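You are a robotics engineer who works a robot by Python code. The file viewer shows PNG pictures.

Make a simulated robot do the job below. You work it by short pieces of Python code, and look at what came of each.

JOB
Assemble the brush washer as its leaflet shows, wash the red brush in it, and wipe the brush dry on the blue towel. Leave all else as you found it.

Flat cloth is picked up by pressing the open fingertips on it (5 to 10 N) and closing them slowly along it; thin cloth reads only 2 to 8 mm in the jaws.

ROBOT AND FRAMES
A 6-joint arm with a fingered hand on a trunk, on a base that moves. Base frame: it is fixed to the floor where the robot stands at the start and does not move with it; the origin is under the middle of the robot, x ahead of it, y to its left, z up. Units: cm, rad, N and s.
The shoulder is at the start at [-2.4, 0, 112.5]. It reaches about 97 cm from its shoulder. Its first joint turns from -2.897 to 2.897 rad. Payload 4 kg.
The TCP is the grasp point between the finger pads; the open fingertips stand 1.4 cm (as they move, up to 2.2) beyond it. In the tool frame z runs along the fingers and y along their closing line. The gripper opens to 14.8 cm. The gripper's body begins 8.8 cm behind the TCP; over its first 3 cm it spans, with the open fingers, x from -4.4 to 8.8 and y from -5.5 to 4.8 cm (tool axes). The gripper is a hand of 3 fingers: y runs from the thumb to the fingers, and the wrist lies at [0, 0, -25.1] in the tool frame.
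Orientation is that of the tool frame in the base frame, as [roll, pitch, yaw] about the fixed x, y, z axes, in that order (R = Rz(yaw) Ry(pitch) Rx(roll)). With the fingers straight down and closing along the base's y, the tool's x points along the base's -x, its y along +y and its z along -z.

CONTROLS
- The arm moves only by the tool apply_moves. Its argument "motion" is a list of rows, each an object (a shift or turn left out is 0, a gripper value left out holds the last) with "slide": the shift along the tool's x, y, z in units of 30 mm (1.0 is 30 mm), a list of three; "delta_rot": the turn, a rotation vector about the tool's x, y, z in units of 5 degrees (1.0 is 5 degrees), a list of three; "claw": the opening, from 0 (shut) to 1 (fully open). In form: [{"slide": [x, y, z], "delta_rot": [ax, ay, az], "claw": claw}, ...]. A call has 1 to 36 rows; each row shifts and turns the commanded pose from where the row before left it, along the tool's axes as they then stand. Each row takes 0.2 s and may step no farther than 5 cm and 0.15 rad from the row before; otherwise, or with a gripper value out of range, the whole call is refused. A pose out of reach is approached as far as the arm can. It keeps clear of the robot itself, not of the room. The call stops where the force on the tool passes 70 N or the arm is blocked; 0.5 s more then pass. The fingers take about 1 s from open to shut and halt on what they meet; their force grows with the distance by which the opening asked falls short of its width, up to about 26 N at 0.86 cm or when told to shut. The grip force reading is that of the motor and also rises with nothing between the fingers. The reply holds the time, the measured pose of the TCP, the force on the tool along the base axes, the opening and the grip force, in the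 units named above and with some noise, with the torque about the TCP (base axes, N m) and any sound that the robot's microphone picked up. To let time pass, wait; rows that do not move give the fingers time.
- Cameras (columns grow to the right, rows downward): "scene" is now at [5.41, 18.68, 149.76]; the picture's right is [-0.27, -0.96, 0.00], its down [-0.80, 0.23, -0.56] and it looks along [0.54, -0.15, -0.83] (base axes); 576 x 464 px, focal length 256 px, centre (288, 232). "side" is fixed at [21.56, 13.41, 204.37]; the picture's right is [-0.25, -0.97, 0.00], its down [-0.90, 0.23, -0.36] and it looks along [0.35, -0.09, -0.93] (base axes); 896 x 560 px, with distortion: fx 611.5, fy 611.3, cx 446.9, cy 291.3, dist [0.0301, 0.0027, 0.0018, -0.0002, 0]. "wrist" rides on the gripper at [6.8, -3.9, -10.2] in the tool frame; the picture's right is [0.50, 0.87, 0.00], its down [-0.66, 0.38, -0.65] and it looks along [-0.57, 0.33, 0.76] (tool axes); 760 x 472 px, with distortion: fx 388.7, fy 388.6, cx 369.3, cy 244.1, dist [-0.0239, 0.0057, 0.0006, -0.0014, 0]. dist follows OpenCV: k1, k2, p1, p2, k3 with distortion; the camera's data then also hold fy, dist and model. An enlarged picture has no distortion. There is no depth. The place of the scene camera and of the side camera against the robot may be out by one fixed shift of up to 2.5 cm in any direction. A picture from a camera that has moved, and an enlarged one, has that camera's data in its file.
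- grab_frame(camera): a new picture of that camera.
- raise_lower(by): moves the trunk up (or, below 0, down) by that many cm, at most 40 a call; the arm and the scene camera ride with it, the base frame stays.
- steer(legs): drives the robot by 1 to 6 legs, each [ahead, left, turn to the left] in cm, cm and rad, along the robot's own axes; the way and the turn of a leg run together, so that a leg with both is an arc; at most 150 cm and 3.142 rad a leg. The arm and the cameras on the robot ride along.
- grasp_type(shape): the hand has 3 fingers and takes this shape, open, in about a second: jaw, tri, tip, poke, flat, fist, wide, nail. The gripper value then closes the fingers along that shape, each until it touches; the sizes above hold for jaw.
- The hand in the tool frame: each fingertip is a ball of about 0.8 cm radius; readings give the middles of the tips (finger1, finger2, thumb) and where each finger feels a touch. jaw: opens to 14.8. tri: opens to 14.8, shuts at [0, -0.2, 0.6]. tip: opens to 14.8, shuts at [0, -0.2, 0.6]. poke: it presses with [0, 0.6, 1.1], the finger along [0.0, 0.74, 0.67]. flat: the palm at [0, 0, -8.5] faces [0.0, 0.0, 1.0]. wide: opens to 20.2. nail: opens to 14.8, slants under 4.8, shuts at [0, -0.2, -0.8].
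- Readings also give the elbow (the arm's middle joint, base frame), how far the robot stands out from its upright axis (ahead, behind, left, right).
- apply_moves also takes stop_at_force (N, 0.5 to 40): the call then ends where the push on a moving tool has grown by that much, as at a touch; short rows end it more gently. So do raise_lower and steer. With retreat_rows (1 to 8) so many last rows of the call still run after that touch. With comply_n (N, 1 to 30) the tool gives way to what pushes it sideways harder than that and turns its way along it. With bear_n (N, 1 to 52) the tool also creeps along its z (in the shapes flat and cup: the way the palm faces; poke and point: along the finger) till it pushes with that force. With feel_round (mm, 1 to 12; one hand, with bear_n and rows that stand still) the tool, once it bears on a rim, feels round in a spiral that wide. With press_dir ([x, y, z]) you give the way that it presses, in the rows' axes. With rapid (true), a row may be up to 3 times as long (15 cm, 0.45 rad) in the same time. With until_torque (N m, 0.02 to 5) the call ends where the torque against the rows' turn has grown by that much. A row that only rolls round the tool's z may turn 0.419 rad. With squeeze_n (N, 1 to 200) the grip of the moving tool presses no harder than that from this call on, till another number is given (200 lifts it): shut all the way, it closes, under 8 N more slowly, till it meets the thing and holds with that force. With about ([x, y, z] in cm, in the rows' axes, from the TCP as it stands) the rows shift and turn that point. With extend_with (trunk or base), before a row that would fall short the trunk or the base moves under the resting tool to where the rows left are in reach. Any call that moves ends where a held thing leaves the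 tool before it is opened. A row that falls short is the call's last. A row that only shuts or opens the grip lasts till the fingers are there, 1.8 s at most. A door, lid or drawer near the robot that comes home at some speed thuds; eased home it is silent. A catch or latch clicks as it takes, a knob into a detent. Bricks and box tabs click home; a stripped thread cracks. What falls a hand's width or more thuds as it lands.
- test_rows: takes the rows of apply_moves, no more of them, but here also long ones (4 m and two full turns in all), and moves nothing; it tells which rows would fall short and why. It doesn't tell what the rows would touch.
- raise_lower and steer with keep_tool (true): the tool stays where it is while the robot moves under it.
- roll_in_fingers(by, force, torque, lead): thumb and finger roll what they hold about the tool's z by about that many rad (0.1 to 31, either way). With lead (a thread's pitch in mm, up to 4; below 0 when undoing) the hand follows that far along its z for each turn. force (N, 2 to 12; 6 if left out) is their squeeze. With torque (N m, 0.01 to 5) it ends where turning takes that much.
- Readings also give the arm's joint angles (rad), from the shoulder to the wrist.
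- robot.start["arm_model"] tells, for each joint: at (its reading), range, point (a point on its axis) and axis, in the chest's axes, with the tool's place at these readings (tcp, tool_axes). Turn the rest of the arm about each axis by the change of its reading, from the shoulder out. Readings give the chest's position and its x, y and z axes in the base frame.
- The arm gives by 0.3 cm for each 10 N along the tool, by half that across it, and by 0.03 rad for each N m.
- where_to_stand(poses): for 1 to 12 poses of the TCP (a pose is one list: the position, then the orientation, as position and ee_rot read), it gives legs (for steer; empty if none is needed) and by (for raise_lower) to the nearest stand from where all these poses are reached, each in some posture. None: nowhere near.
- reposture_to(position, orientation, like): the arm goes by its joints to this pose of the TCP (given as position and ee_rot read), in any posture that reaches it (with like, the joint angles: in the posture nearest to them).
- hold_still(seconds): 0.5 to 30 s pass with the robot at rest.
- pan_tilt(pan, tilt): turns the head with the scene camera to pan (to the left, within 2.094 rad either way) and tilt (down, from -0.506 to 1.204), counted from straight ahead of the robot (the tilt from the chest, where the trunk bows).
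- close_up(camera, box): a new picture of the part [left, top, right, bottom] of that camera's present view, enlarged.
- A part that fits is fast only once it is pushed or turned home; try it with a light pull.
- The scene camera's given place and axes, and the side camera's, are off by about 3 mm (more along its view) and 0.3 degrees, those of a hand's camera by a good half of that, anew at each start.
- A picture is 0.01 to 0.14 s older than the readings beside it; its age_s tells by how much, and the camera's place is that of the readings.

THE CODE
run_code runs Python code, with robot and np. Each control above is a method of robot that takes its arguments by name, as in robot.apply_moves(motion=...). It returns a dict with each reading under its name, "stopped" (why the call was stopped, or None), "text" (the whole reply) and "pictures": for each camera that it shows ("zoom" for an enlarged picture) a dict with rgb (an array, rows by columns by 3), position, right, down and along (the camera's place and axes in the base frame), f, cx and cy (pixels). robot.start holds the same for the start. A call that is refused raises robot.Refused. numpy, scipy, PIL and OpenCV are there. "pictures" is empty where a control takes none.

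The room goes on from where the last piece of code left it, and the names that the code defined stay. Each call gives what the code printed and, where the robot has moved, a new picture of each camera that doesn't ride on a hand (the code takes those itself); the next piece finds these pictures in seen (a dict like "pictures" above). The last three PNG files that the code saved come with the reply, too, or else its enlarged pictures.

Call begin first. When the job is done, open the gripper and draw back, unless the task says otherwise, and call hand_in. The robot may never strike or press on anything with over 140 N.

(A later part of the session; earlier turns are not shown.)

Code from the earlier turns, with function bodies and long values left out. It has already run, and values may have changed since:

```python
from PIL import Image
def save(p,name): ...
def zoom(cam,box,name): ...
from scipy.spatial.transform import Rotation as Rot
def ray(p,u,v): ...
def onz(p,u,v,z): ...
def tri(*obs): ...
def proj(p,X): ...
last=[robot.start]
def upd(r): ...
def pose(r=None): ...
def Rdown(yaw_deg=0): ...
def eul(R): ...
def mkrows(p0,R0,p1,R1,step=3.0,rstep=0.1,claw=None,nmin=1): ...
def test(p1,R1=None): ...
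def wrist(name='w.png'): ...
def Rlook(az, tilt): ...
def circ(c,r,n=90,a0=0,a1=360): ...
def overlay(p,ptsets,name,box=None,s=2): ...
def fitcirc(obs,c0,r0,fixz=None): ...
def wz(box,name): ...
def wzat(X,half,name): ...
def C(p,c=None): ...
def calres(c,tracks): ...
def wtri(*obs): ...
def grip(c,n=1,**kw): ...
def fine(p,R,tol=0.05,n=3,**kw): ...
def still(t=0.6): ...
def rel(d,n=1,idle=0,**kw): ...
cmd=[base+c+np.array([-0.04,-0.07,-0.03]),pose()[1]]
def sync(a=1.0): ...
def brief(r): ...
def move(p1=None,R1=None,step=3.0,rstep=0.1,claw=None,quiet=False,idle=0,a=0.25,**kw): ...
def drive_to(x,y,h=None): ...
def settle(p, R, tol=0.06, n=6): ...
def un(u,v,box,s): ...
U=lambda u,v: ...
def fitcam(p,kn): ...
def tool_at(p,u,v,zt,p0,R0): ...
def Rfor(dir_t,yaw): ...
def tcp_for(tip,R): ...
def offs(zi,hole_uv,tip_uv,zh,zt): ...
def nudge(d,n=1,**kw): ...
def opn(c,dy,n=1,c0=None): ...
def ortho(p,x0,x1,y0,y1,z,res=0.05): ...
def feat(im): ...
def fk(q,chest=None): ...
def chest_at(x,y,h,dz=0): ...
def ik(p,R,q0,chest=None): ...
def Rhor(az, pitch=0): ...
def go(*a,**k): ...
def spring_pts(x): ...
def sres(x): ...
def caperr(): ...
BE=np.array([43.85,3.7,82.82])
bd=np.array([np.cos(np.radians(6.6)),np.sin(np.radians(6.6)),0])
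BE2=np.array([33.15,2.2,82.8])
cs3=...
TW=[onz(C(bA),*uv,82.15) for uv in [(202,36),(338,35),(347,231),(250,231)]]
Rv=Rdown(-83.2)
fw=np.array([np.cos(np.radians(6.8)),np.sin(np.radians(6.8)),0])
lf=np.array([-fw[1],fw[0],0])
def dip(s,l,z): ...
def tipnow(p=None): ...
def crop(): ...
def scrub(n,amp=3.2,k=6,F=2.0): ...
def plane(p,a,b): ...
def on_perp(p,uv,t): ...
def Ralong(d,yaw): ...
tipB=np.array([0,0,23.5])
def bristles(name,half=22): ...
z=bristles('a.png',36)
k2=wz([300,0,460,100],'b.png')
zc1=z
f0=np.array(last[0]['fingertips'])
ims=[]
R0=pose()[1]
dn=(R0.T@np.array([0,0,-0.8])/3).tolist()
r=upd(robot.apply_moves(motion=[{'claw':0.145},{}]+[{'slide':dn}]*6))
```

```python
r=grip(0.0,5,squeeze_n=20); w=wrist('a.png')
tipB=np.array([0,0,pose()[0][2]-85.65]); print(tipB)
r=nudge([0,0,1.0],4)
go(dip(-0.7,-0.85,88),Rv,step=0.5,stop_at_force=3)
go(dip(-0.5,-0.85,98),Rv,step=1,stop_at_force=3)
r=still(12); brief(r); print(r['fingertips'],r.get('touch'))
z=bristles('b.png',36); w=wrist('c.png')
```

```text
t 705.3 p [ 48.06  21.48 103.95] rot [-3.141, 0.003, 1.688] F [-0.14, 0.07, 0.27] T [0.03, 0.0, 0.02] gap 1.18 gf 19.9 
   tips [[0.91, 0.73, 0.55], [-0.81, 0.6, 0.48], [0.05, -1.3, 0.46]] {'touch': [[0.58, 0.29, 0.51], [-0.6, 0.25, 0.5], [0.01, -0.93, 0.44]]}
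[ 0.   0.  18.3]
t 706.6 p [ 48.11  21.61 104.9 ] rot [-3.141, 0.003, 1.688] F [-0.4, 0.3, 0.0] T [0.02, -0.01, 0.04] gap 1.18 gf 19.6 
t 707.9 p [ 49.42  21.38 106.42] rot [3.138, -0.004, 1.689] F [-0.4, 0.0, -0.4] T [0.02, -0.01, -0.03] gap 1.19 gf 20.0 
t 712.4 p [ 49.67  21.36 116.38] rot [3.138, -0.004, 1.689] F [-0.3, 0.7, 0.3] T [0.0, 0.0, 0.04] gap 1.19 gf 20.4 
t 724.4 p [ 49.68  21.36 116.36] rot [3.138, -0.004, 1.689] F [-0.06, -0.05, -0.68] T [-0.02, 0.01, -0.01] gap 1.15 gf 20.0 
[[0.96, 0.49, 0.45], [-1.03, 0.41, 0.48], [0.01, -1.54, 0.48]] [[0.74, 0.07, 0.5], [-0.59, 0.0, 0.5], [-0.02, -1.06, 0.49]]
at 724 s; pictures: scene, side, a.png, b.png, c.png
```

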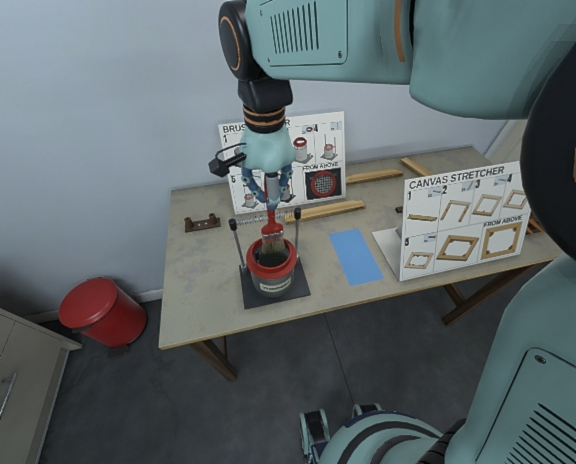

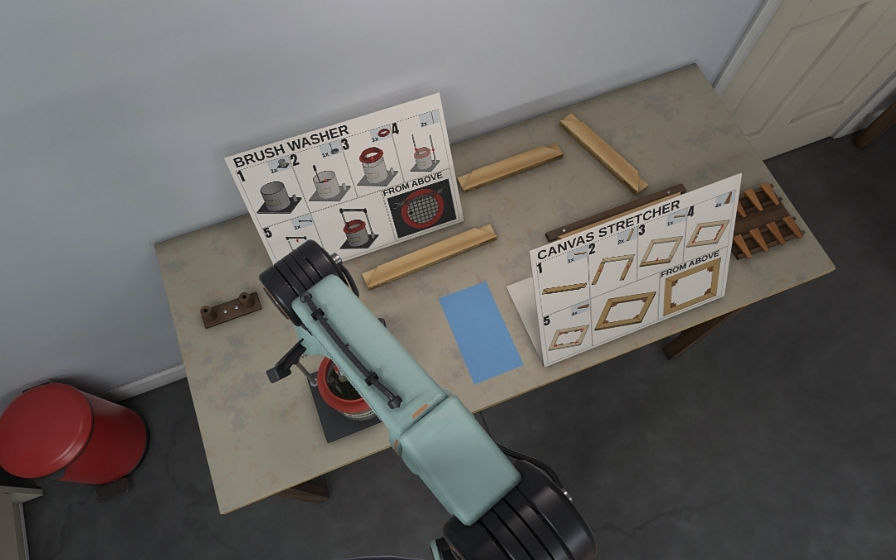

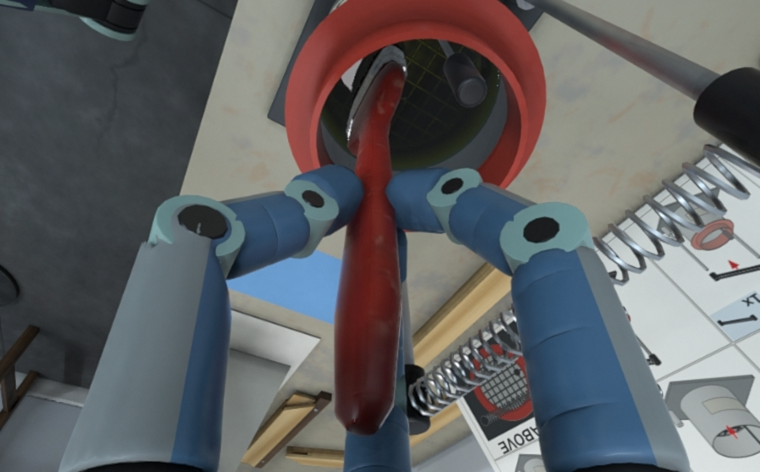

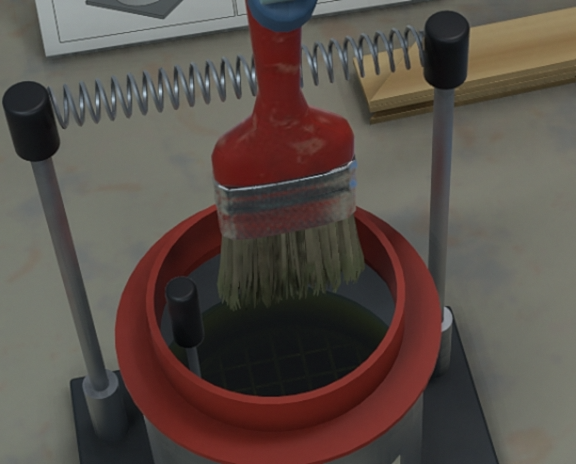

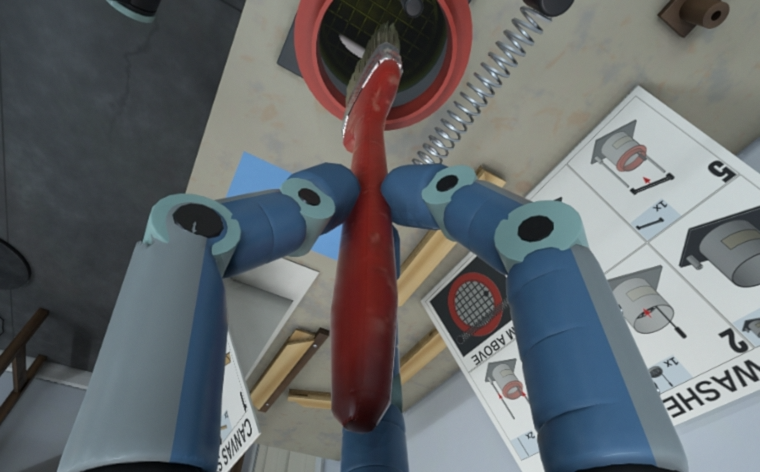

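```python
r=still(15)
k2=wz([300,0,460,100],'b.png'); p0,R0=pose()
for uv in [(385,130),(460,150)]: pass
tw0=zoom('side',[425,265,545,395],'c.png')
TC=np.mean(TW,axis=0); TC[2]=0; print(TC)
def Rtilt(t,side=0):
    # handle leaning t deg towards the robot
    return Rot.from_rotvec(-lf*np.radians(t)).as_matrix()@(Rv if side==0 else Rdown(96.8))
def tw(s,l,z,R): return TC+fw*s+lf*l+[0,0,z]-R@tipB
Rw_=Rtilt(20); print(Rw_[:,2])
go(dip(-1.5,-1.0,100.5),Rv,step=1.5)
go(tw(-4,1.2,100,Rv),Rv,step=2.5)
go(tw(6,1.2,85,Rw_),Rw_,step=2); r=still(1.0); F0=np.array(r['mean force']); print(F0)
w=wrist('a.png')
```

```text
[56.22 -4.3   0.  ]
[ 0.34  0.04 -0.94]
t 740.2 p [ 48.53  21.02 118.79] rot [-3.136, 0.002, 1.688] F [0.0, -0.4, -0.4] T [-0.01, -0.02, 0.01] gap 1.15 gf 19.8 
t 742.6 p [ 52.12  -3.71 118.39] rot [-3.136, -0.003, 1.69] F [0.1, -0.7, -1.1] T [0.01, -0.01, 0.02] gap 1.15 gf 19.8 
t 744.9 p [ 55.97  -3.27 102.22] rot [2.793, 0.005, 1.69] F [0.4, -0.4, -0.4] T [0.02, 0.01, 0.0] gap 1.16 gf 19.9 
[ 0.05 -0.07 -0.74]
at 746 s; pictures: scene, side, b.png, c.png, a.png
```

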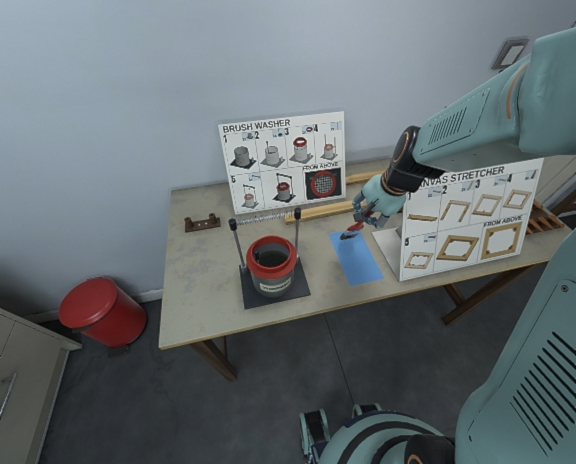

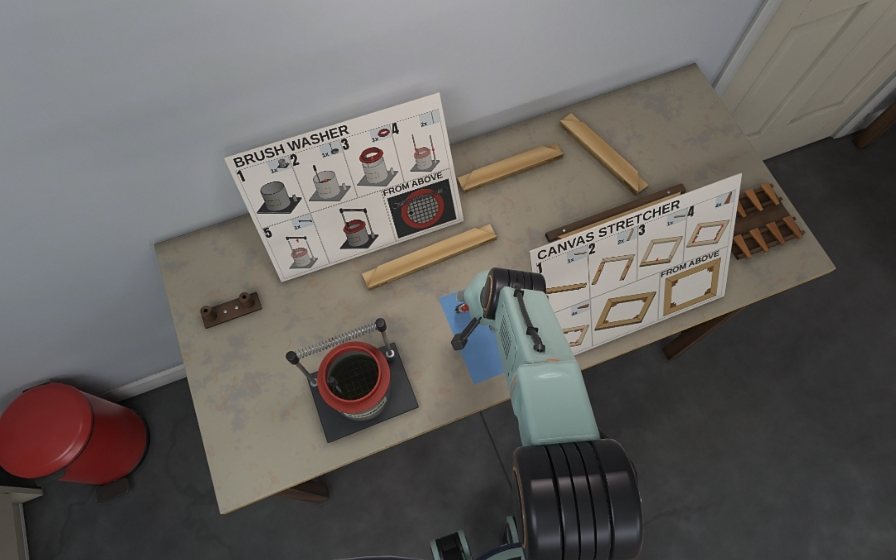

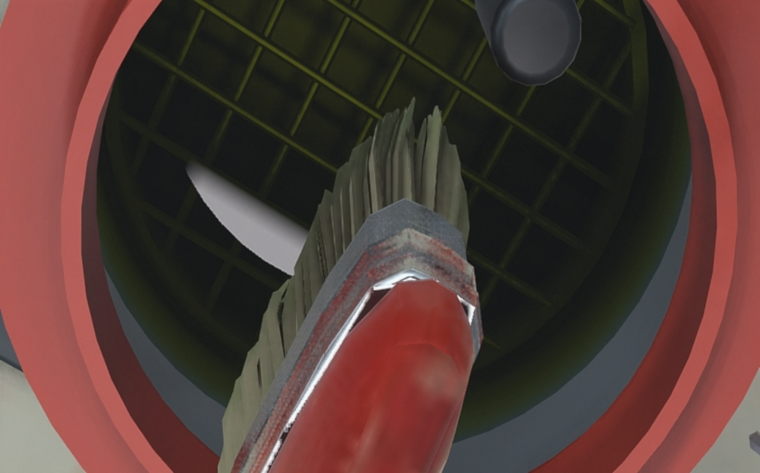

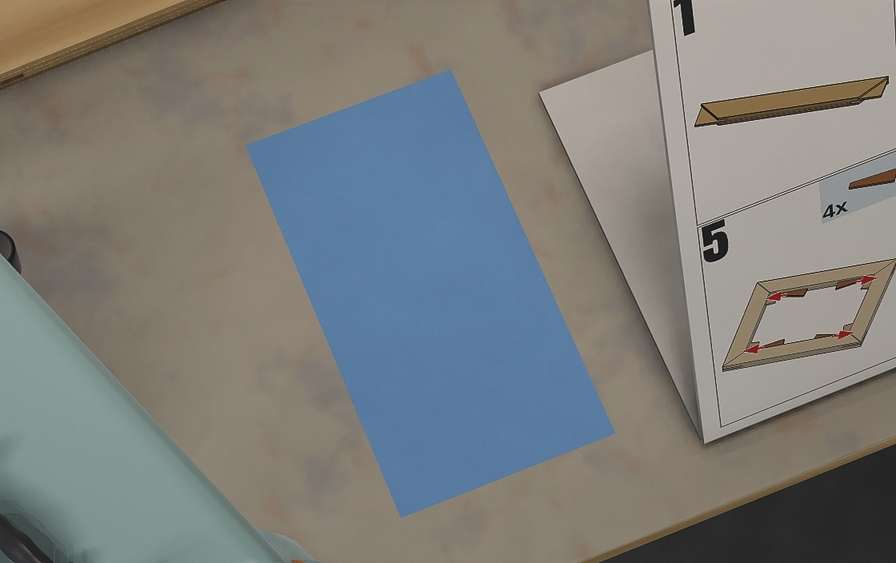

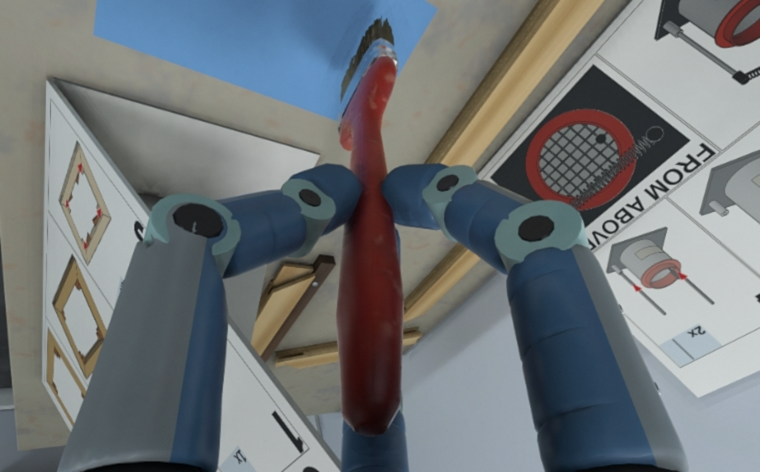

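```python
go(tw(6,1.2,83.2,Rw_),Rw_,step=0.4,stop_at_force=3)
for z in np.arange(82.9,81.2,-0.2):
    r=nudge([0,0,tw(6,1.2,z,Rw_)[2]-cmd[0][2]],2); r=still(0.8); F=np.array(r['mean force'])-F0; print('   ',round(z,2),F,r['torque'])
    if F[2]>0.7: break
zt=z; ims=[]; crop()
r=nudge(-fw*12,20); print(r['fingertips']); r=still(0.8); brief(r); crop()
Image.fromarray(np.hstack(ims)).resize((240*len(ims)*2,620)).save('a.png')
z=zoom('scene',[310,205,410,295],'b.png')
```

```text
t 747.3 p [ 55.91  -2.99 100.29] rot [2.792, -0.004, 1.689] F [-0.8, 0.1, -0.3] T [-0.01, -0.01, -0.01] gap 1.16 gf 20.2 
t 748.0 p [ 55.88  -3.09 100.03] rot [2.793, -0.004, 1.69] F [0.0, -0.3, -0.6] T [-0.01, 0.01, 0.02] gap 1.19 gf 19.5 
    82.9 [0.11 0.39 0.17] [0.01, 0.0, 0.01]
t 749.3 p [56.   -3.08 99.89] rot [2.793, -0.003, 1.69] F [-1.2, -0.6, -0.8] T [-0.01, 0.04, -0.01] gap 1.19 gf 19.7 
    82.7 [ 0.33 -0.37  0.15] [-0.03, 0.01, 0.02]
t 750.8 p [55.9  -3.08 99.72] rot [2.793, -0.003, 1.69] F [0.0, 0.1, -0.2] T [0.01, 0.0, 0.0] gap 1.19 gf 19.9 
    82.5 [-0.06 -0.21  0.04] [-0.02, 0.04, 0.02]
t 752.0 p [56.04 -3.03 99.59] rot [2.793, -0.003, 1.69] F [0.4, -0.4, -0.3] T [0.0, 0.03, 0.02] gap 1.19 gf 20.0 
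    82.3 [-0.1   0.02  0.31] [0.03, 0.0, -0.01]
t 753.7 p [55.97 -3.14 99.41] rot [2.792, -0.004, 1.688] F [-0.1, 0.7, 3.0] T [0.0, 0.0, -0.01] gap 1.2 gf 19.9 
    82.1 [-0.81 -0.07  3.57] [-0.02, 0.02, -0.04]
t 758.9 p [43.98 -4.64 99.26] rot [2.792, -0.004, 1.688] F [-1.3, 0.1, 2.5] T [-0.02, 0.02, -0.01] gap 1.2 gf 20.5 
[[0.96, 0.49, 0.45], [-0.98, 0.37, 0.55], [-0.08, -1.37, 0.49]]
t 759.7 p [43.97 -4.65 99.27] rot [2.792, -0.004, 1.688] F [-0.59, -0.19, 2.91] T [0.0, 0.0, -0.01] gap 1.2 gf 20.4
at 760 s; pictures: scene, side, a.png, b.png
```

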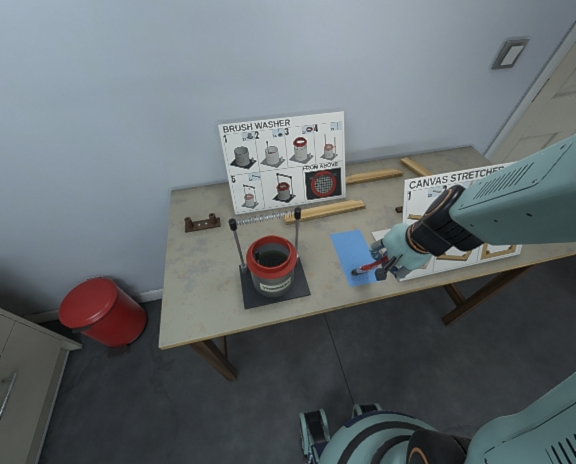

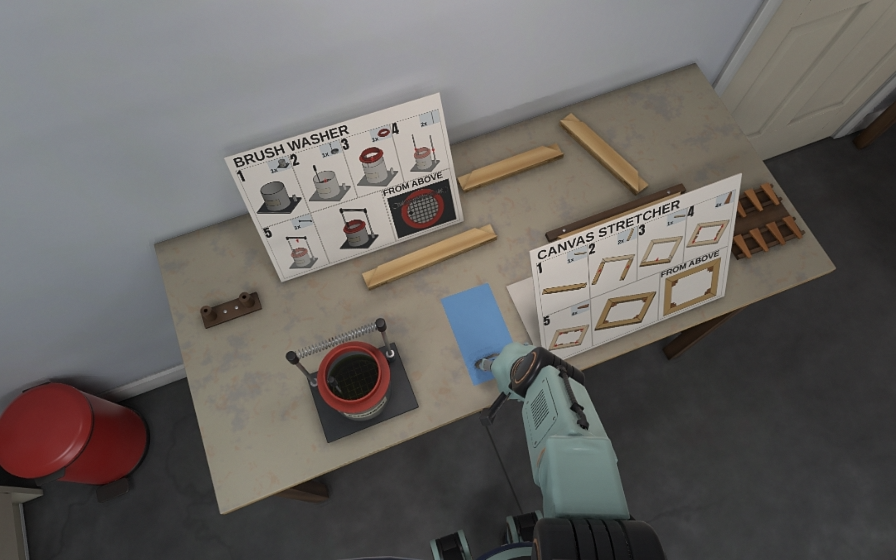

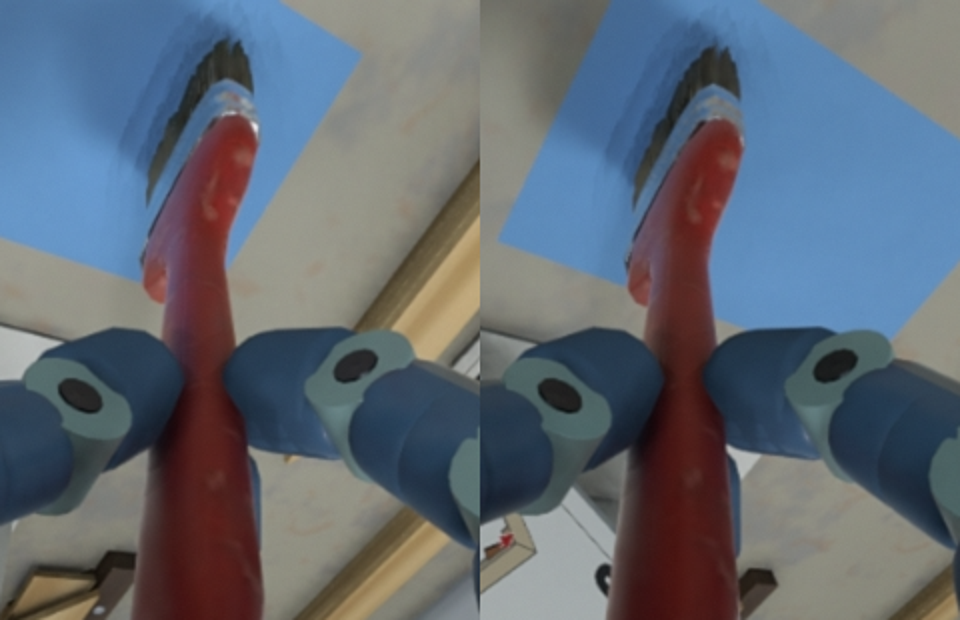

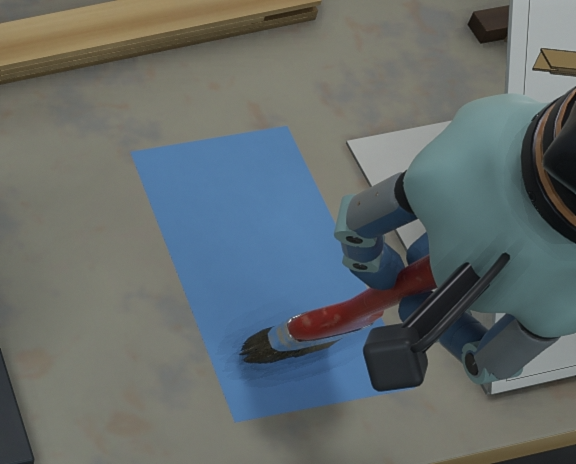

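```python
print(last[0]['text'])
print(fw,lf,bd,BE,BE2,tipB,F0)
zoom('side',[425,265,545,395],'a.png')
bristles('b.png',30)
save(robot.grab_frame(camera='scene')['pictures']['scene'],'c.png')
```

```text
time_s: 759.7
position: [43.97, -4.65, 99.27]
ee_rot: [2.792, -0.004, 1.688]
contact_force: [-1.2, -0.7, 2.7]
mean force: [-0.59, -0.19, 2.91]
torque: [0.0, 0.0, -0.01]
finger_gap: 1.2
grip_force: 20.4
shape: jaw
fingertips: [[0.96, 0.49, 0.45], [-0.98, 0.37, 0.55], [-0.08, -1.37, 0.49]]
touch: [[0.71, 0.11, 0.5], [-0.68, 0.0, 0.46], [-0.01, -0.98, 0.49]]
joint angles: [0.283, -0.003, 0.0, 2.416, 0.564, 0.325, -0.904]
elbow: [13.51, 1.42, 149.15]
trunk travel left (down, up): [-27.5, 4.2]
robot x, y, heading: [8.11, 2.62, 0.0]
stands out: [38.7, 27.8, 34.2, 26.0]
chest position: [2.46, 2.62, 113.01]
chest axes: [[0.9912, 0.0011, -0.132], [-0.0011, 1.0, 0.0], [0.132, 0.0002, 0.9912]]
head pan, tilt: [-0.099, 0.902]
[0.99 0.12 0.  ] [-0.12  0.99  0.  ] [0.99 0.11 0.  ] [43.85  3.7  82.82] [33.15  2.2  82.62] [ 0.   0.  18.3] [ 0.05 -0.07 -0.74]
at 760 s; pictures: a.png, b.png, c.png
```

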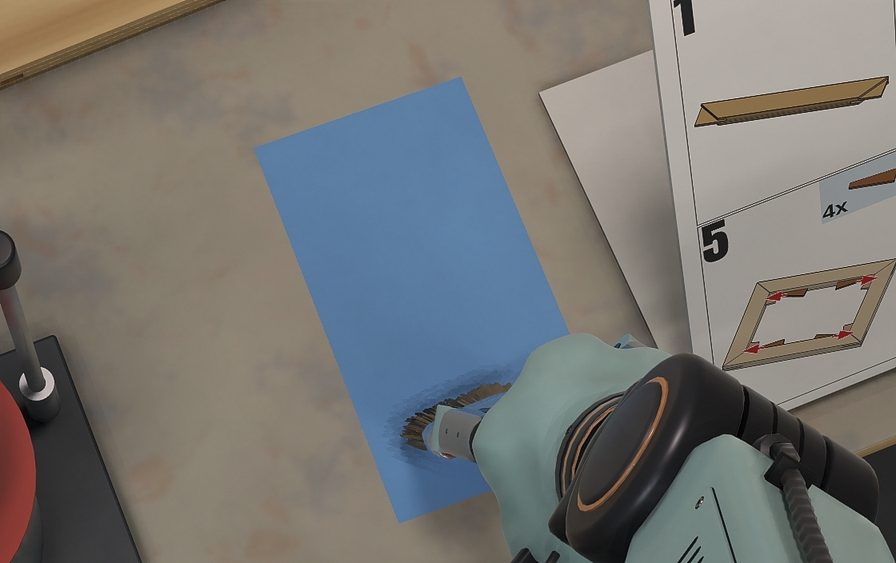

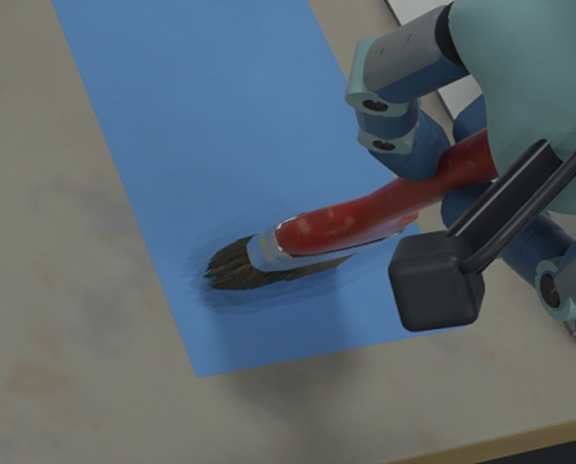

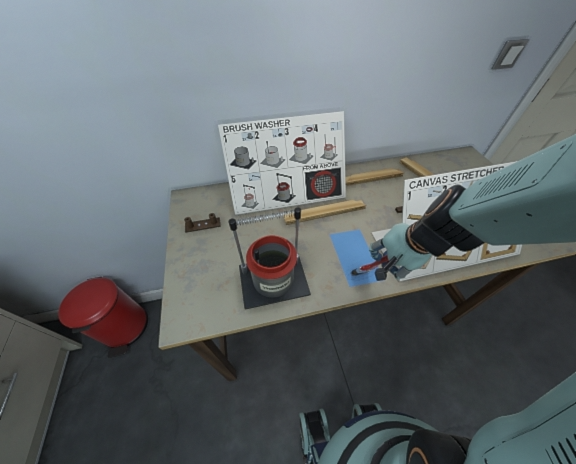

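```python
p0,R0=pose(); sync()
go(p0+[0,0,4.0],step=1.0)
go(tw(0,1.2,87,Rw_),Rw_,step=2)
zoom('side',[425,265,545,395],'a.png')
bristles('b.png',30)
print(last[0]['fingertips'])
```

```text
t 760.8 p [ 44.09  -4.57 103.18] rot [2.792, -0.005, 1.689] F [0.3, 0.6, -0.3] T [0.02, 0.01, -0.04] gap 1.2 gf 19.7 
t 762.0 p [ 49.95  -3.6  104.25] rot [2.788, -0.002, 1.69] F [0.4, -0.5, -0.8] T [-0.04, 0.04, 0.04] gap 1.2 gf 19.2 
[[0.96, 0.49, 0.45], [-0.98, 0.37, 0.55], [-0.08, -1.37, 0.49]]
at 762 s; pictures: scene, side, a.png, b.png
```

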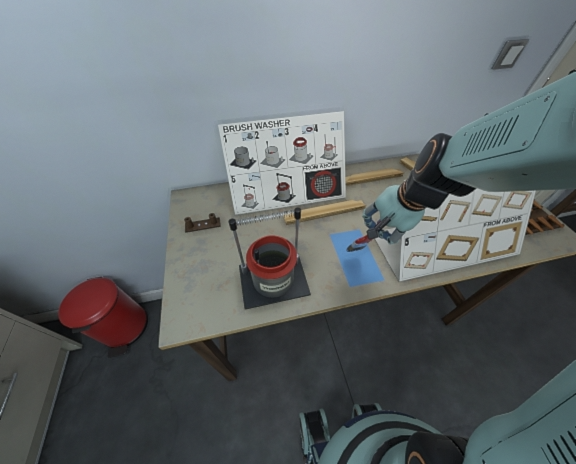

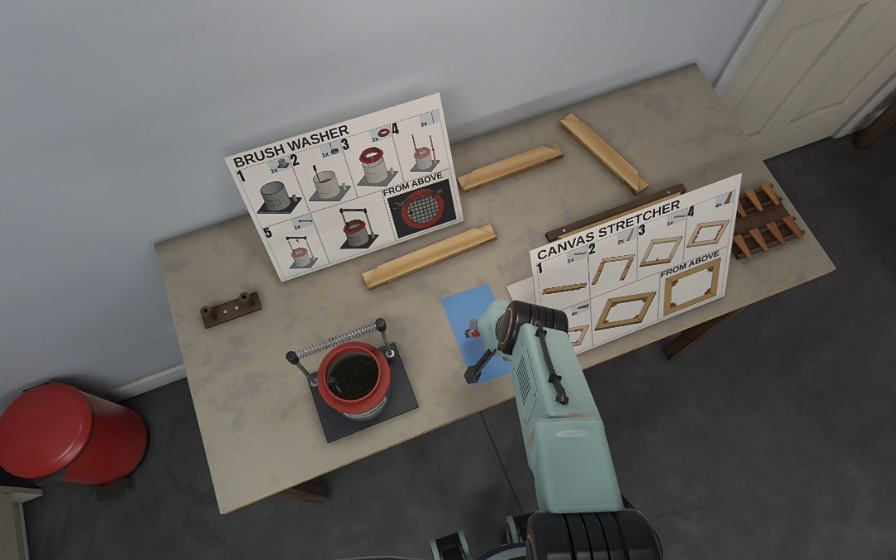

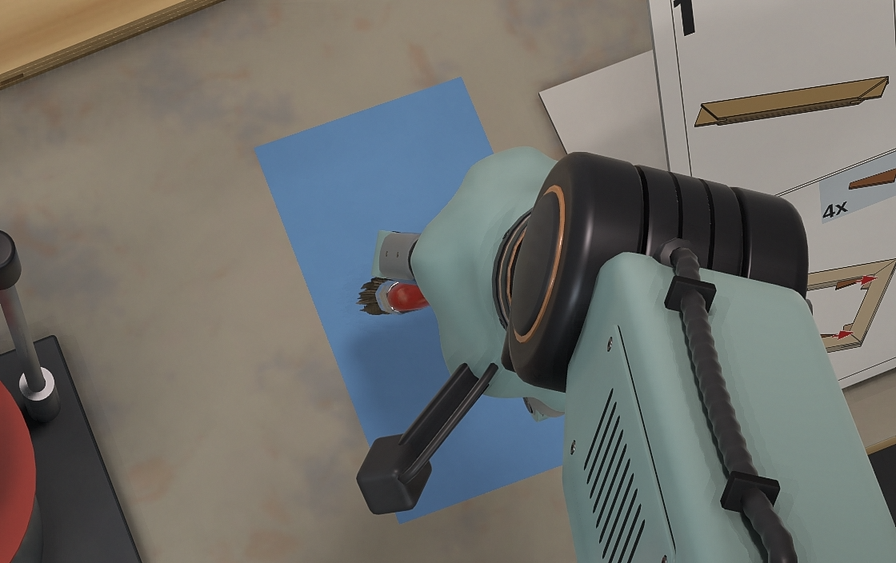

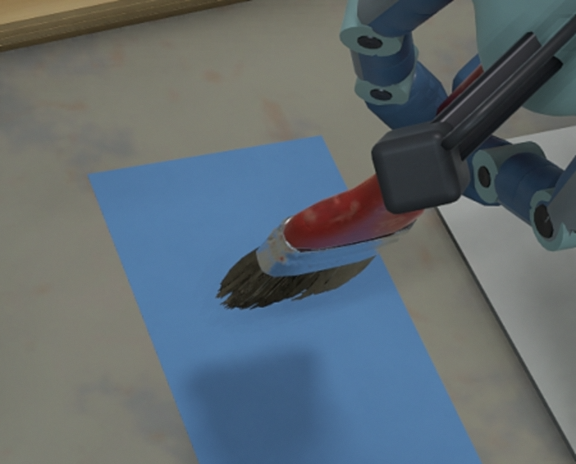

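```python
ref=[bristles('b0.png',16)]
def towel_corners():
    im=robot.close_up(camera='side',box=[425,265,545,395])['pictures']['zoom']; a=im['rgb'].astype(int)
    m=((a[...,2]-a[...,0]>45)&(a[...,2]>120)).astype(np.uint8)
    ys,xs=np.nonzero(m)
    return im,[(int(xs[i]),int(ys[i])) for i in (np.argmin(xs+ys*0.3),np.argmin(ys-0.3*xs),np.argmax(ys-0.3*xs))]
print(towel_corners()[1])
a=tw0['rgb'].astype(int); m=((a[...,2]-a[...,0]>45)&(a[...,2]>120)); ys,xs=np.nonzero(m); print('orig',[(int(xs[i]),int(ys[i])) for i in (np.argmin(xs+ys*0.3),np.argmin(ys-0.3*xs),np.argmax(ys-0.3*xs))])
def strokes(dirs,amp=12,k=12,F=2.0):
    for d in dirs:
        p0,R0=pose(); v=(R0.T@(fw*d*amp/k)/3).tolist()
        r=upd(robot.apply_moves(motion=[{'slide':v}]*k,bear_n=F,press_dir=(R0.T@np.array([0,0,-1.0])).tolist())); sync(); brief(r); print('   ',r['fingertips'])
        if r['stopped']: break
go(tw(6,1.0,83.0,Rw_),Rw_,step=2)
move(tw(6,1.0,82.2,Rw_),Rw_,step=0.3,stop_at_force=2)
strokes([-1])
print(towel_corners()[1])
strokes([1])
print(towel_corners()[1])
bristles('b.png',30)
```

```text
[(255, 148), (460, 78), (400, 521)]
orig [(247, 146), (450, 71), (401, 516)]
t 763.2 p [ 55.97  -3.41 100.32] rot [2.788, -0.002, 1.69] F [-0.4, 0.6, -1.1] T [-0.02, 0.02, 0.02] gap 1.2 gf 20.4 
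t 764.6 p [55.76 -3.24 99.56] rot [2.791, 0.008, 1.69] F [0.3, 0.3, -0.3] T [-0.03, 0.01, -0.01] gap 1.23 gf 20.1 STOP: stopped in row 3: the force on the tool changed by as much as was asked; the commanded pos
t 767.5 p [43.98 -4.62 99.15] rot [2.786, 0.007, 1.689] F [-1.4, -0.8, 2.8] T [0.0, -0.04, 0.0] gap 1.23 gf 20.1 
    [[0.96, 0.49, 0.45], [-0.98, 0.37, 0.55], [-0.08, -1.37, 0.49]]
[(259, 150), (466, 82), (399, 526)]
t 770.4 p [ 55.75  -3.34 100.12] rot [2.796, 0.008, 1.69] F [-0.5, 0.0, 1.6] T [0.0, 0.09, -0.04] gap 1.37 gf 20.3 
    [[0.98, 0.63, 0.6], [-1.0, 0.54, 0.57], [0.02, -1.32, 0.38]]
[(245, 159), (385, 99), (385, 502)]
at 770 s; pictures: scene, side, b0.png, b.png
```

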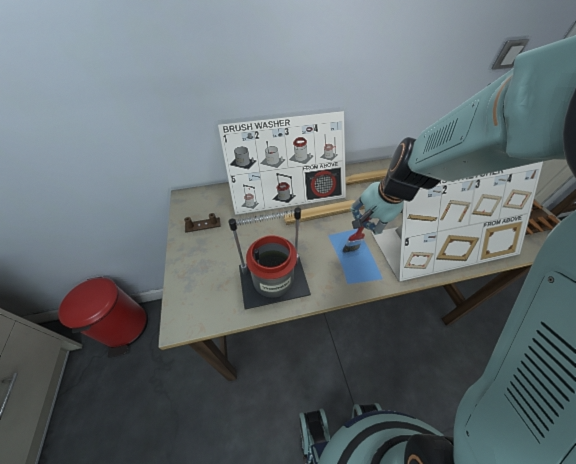

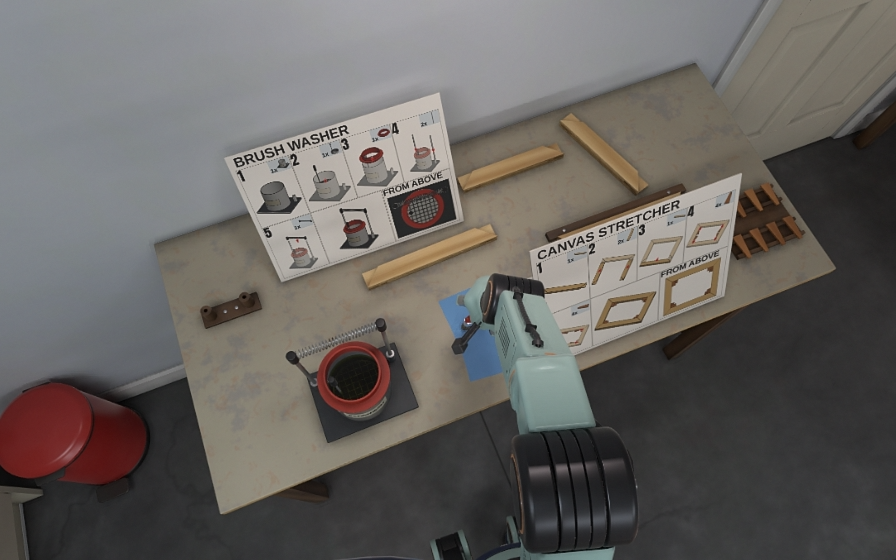

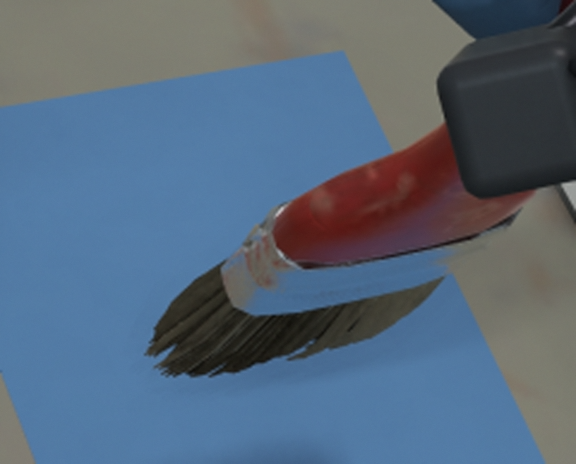

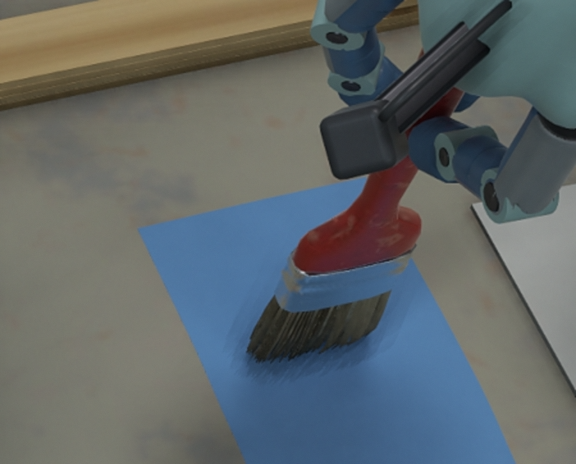

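```python
w=wrist('a.png')
zoom('scene',[320,170,410,270],'b.png')
zoom('side',[425,265,545,395],'c.png')
print(last[0]['text'])
```

```text
time_s: 770.4
position: [55.75, -3.34, 100.12]
ee_rot: [2.796, 0.008, 1.69]
contact_force: [-0.5, 0.0, 1.6]
torque: [0.0, 0.09, -0.04]
finger_gap: 1.37
grip_force: 20.3
shape: jaw
fingertips: [[0.98, 0.63, 0.6], [-1.0, 0.54, 0.57], [0.02, -1.32, 0.38]]
touch: [[0.75, 0.2, 0.53], [-0.68, 0.16, 0.41], [-0.04, -0.81, 0.37]]
joint angles: [0.168, 0.213, 0.0, 2.053, 0.272, 0.422, -0.511]
elbow: [21.66, 0.28, 146.62]
joints allow a turn about the tool's z of: [3.491, -2.443]
trunk travel left (down, up): [-27.5, 4.2]
robot x, y, heading: [8.11, 2.62, 0.0]
stands out: [50.7, 27.8, 34.2, 26.0]
chest position: [2.47, 2.62, 113.01]
chest axes: [[0.9912, 0.0011, -0.1321], [-0.0011, 1.0, 0.0], [0.1321, 0.0001, 0.9912]]
head pan, tilt: [-0.099, 0.902]
at 770 s; pictures: a.png, b.png, c.png
```

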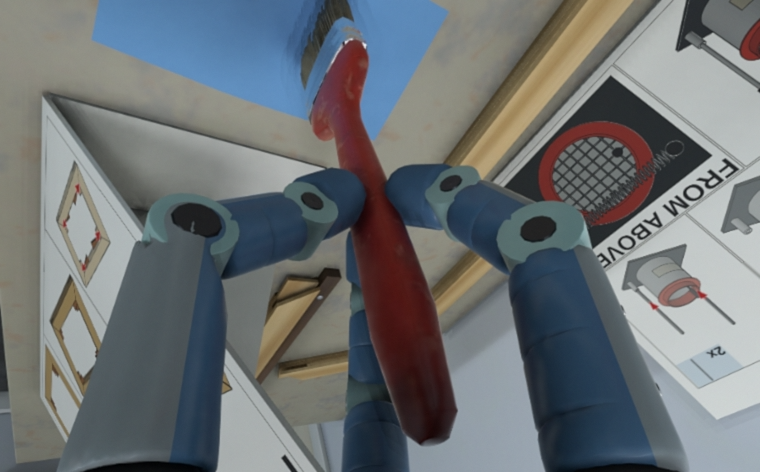

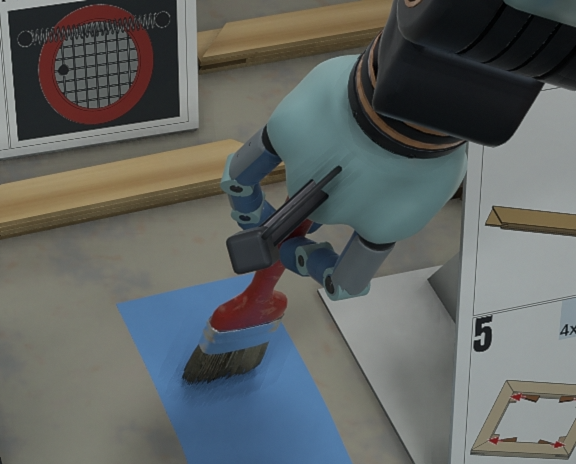

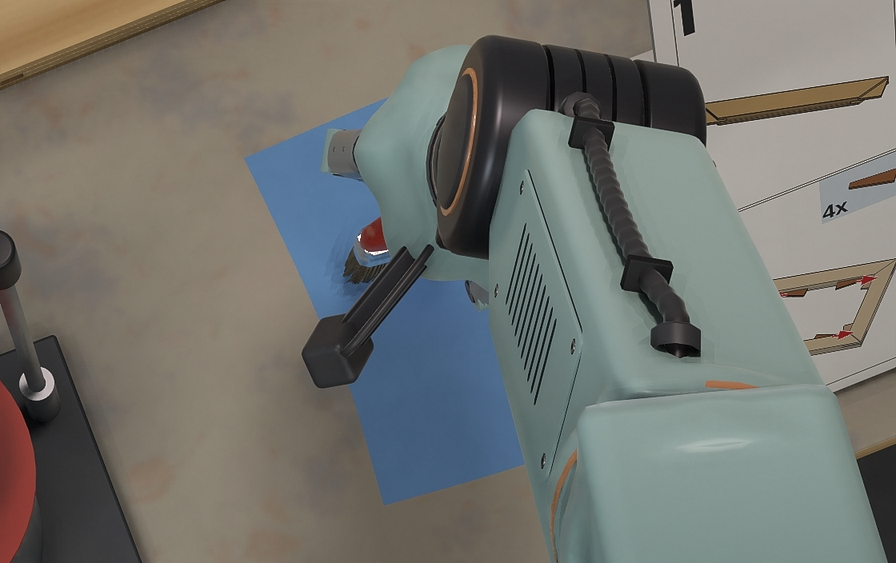

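```python
sc=robot.close_up(camera='scene',box=[320,170,410,270])['pictures']['zoom']
p0,R0=pose()
X=onz(C(sc,cs3),226,376,82.3); print('tip world',X,'tool',R0.T@(X-p0))
sync()
go(p0+[0,0,5.0],step=0.8)
go(p0+[-10,3,8.0],step=2)
print(last[0]['fingertips'])
w=wrist('a.png')
zoom('scene',[320,210,410,295],'b.png')
zoom('side',[425,265,545,395],'c.png')
```

```text
tip world [57.48 -3.67 82.3 ] tool [-0.39 -4.46 17.34]
t 772.1 p [ 55.71  -3.32 105.02] rot [2.796, 0.008, 1.69] F [-0.1, 0.1, -0.6] T [-0.01, 0.04, 0.0] gap 1.28 gf 20.2 
t 773.8 p [ 45.85  -0.4  108.12] rot [2.792, 0.008, 1.688] F [-0.3, 0.3, -0.2] T [0.0, 0.0, 0.01] gap 1.27 gf 19.7 
[[1.11, 0.52, 0.63], [-1.05, 0.5, 0.55], [-0.02, -1.36, 0.38]]
at 774 s; pictures: scene, side, a.png, b.png, c.png
```

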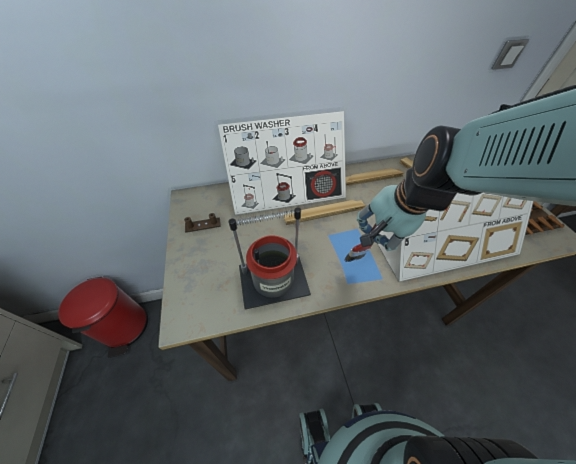

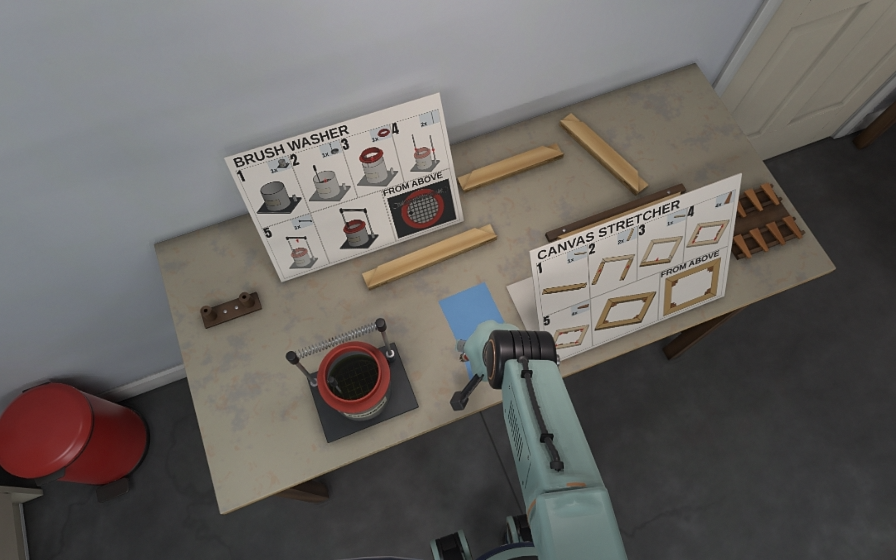

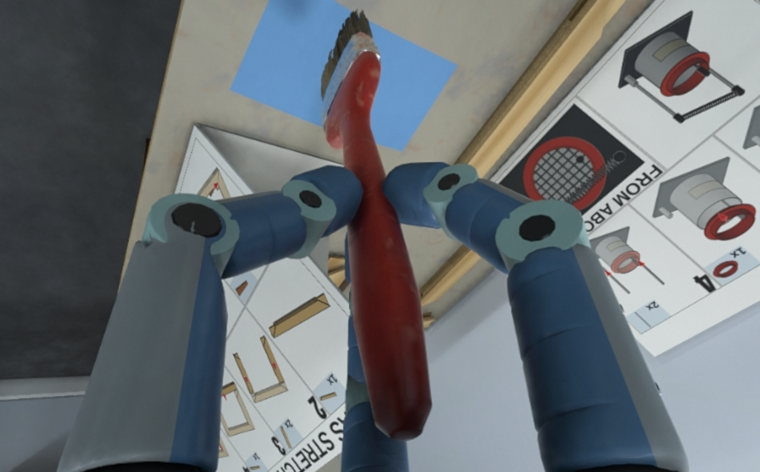

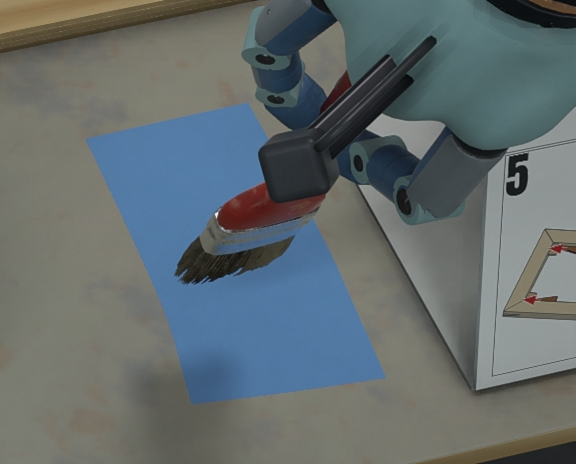

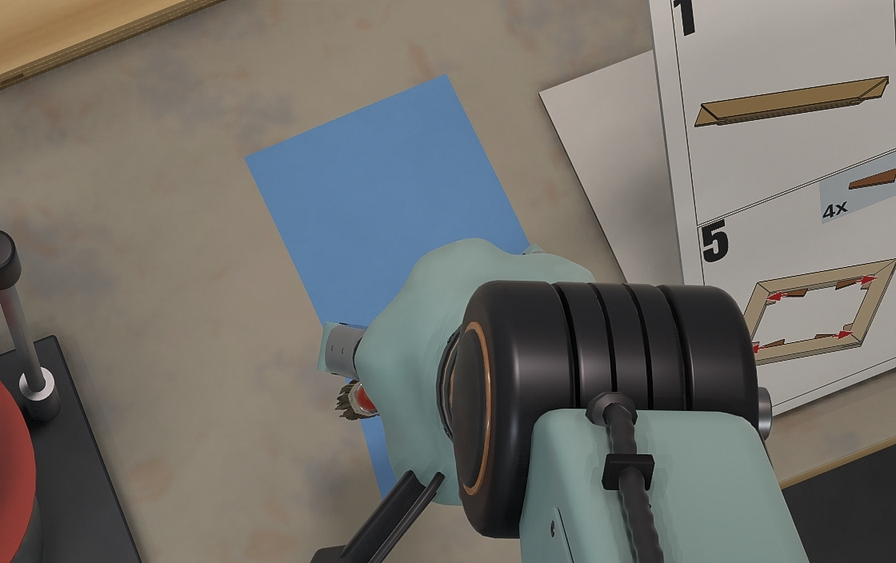

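```python
go(tw(0,1.2,87,Rw_),Rw_,step=2)
ref.append(bristles('b1.png',16))
w=wrist('a.png')
def bcol(p):
    a=p['rgb'].astype(int); m=(a[...,0]>=a[...,2]+4)&(a[...,1]>=a[...,2]+2)&(a[...,0]-a[...,1]<22)&(a.sum(2)<300)
    m[:150]=False; m[:, :60]=False; m[:,470:]=False
    return m.sum(), a[m].mean(0).round(1), np.percentile(a[m].sum(1),[10,50,90])
for p in ref: print(bcol(p))
from PIL import Image
Image.fromarray(np.hstack([ref[0]['rgb'],ref[1]['rgb']])).save('b.png')
try:
    Image.fromarray(np.hstack([zc1['rgb']])).save('c.png')
except Exception as e: print(e)
```

```text
t 775.0 p [ 49.91  -3.76 103.98] rot [2.795, 0.0, 1.69] F [0.0, 0.6, -0.4] T [-0.03, -0.02, 0.02] gap 1.2 gf 20.1 
(np.int64(14247), array([50.5, 48.4, 40.9]), array([ 78. , 129. , 236.4]))
(np.int64(14081), array([49.8, 47.8, 40.3]), array([ 78., 128., 204.]))
at 775 s; pictures: scene, side, a.png, b.png, c.png
```

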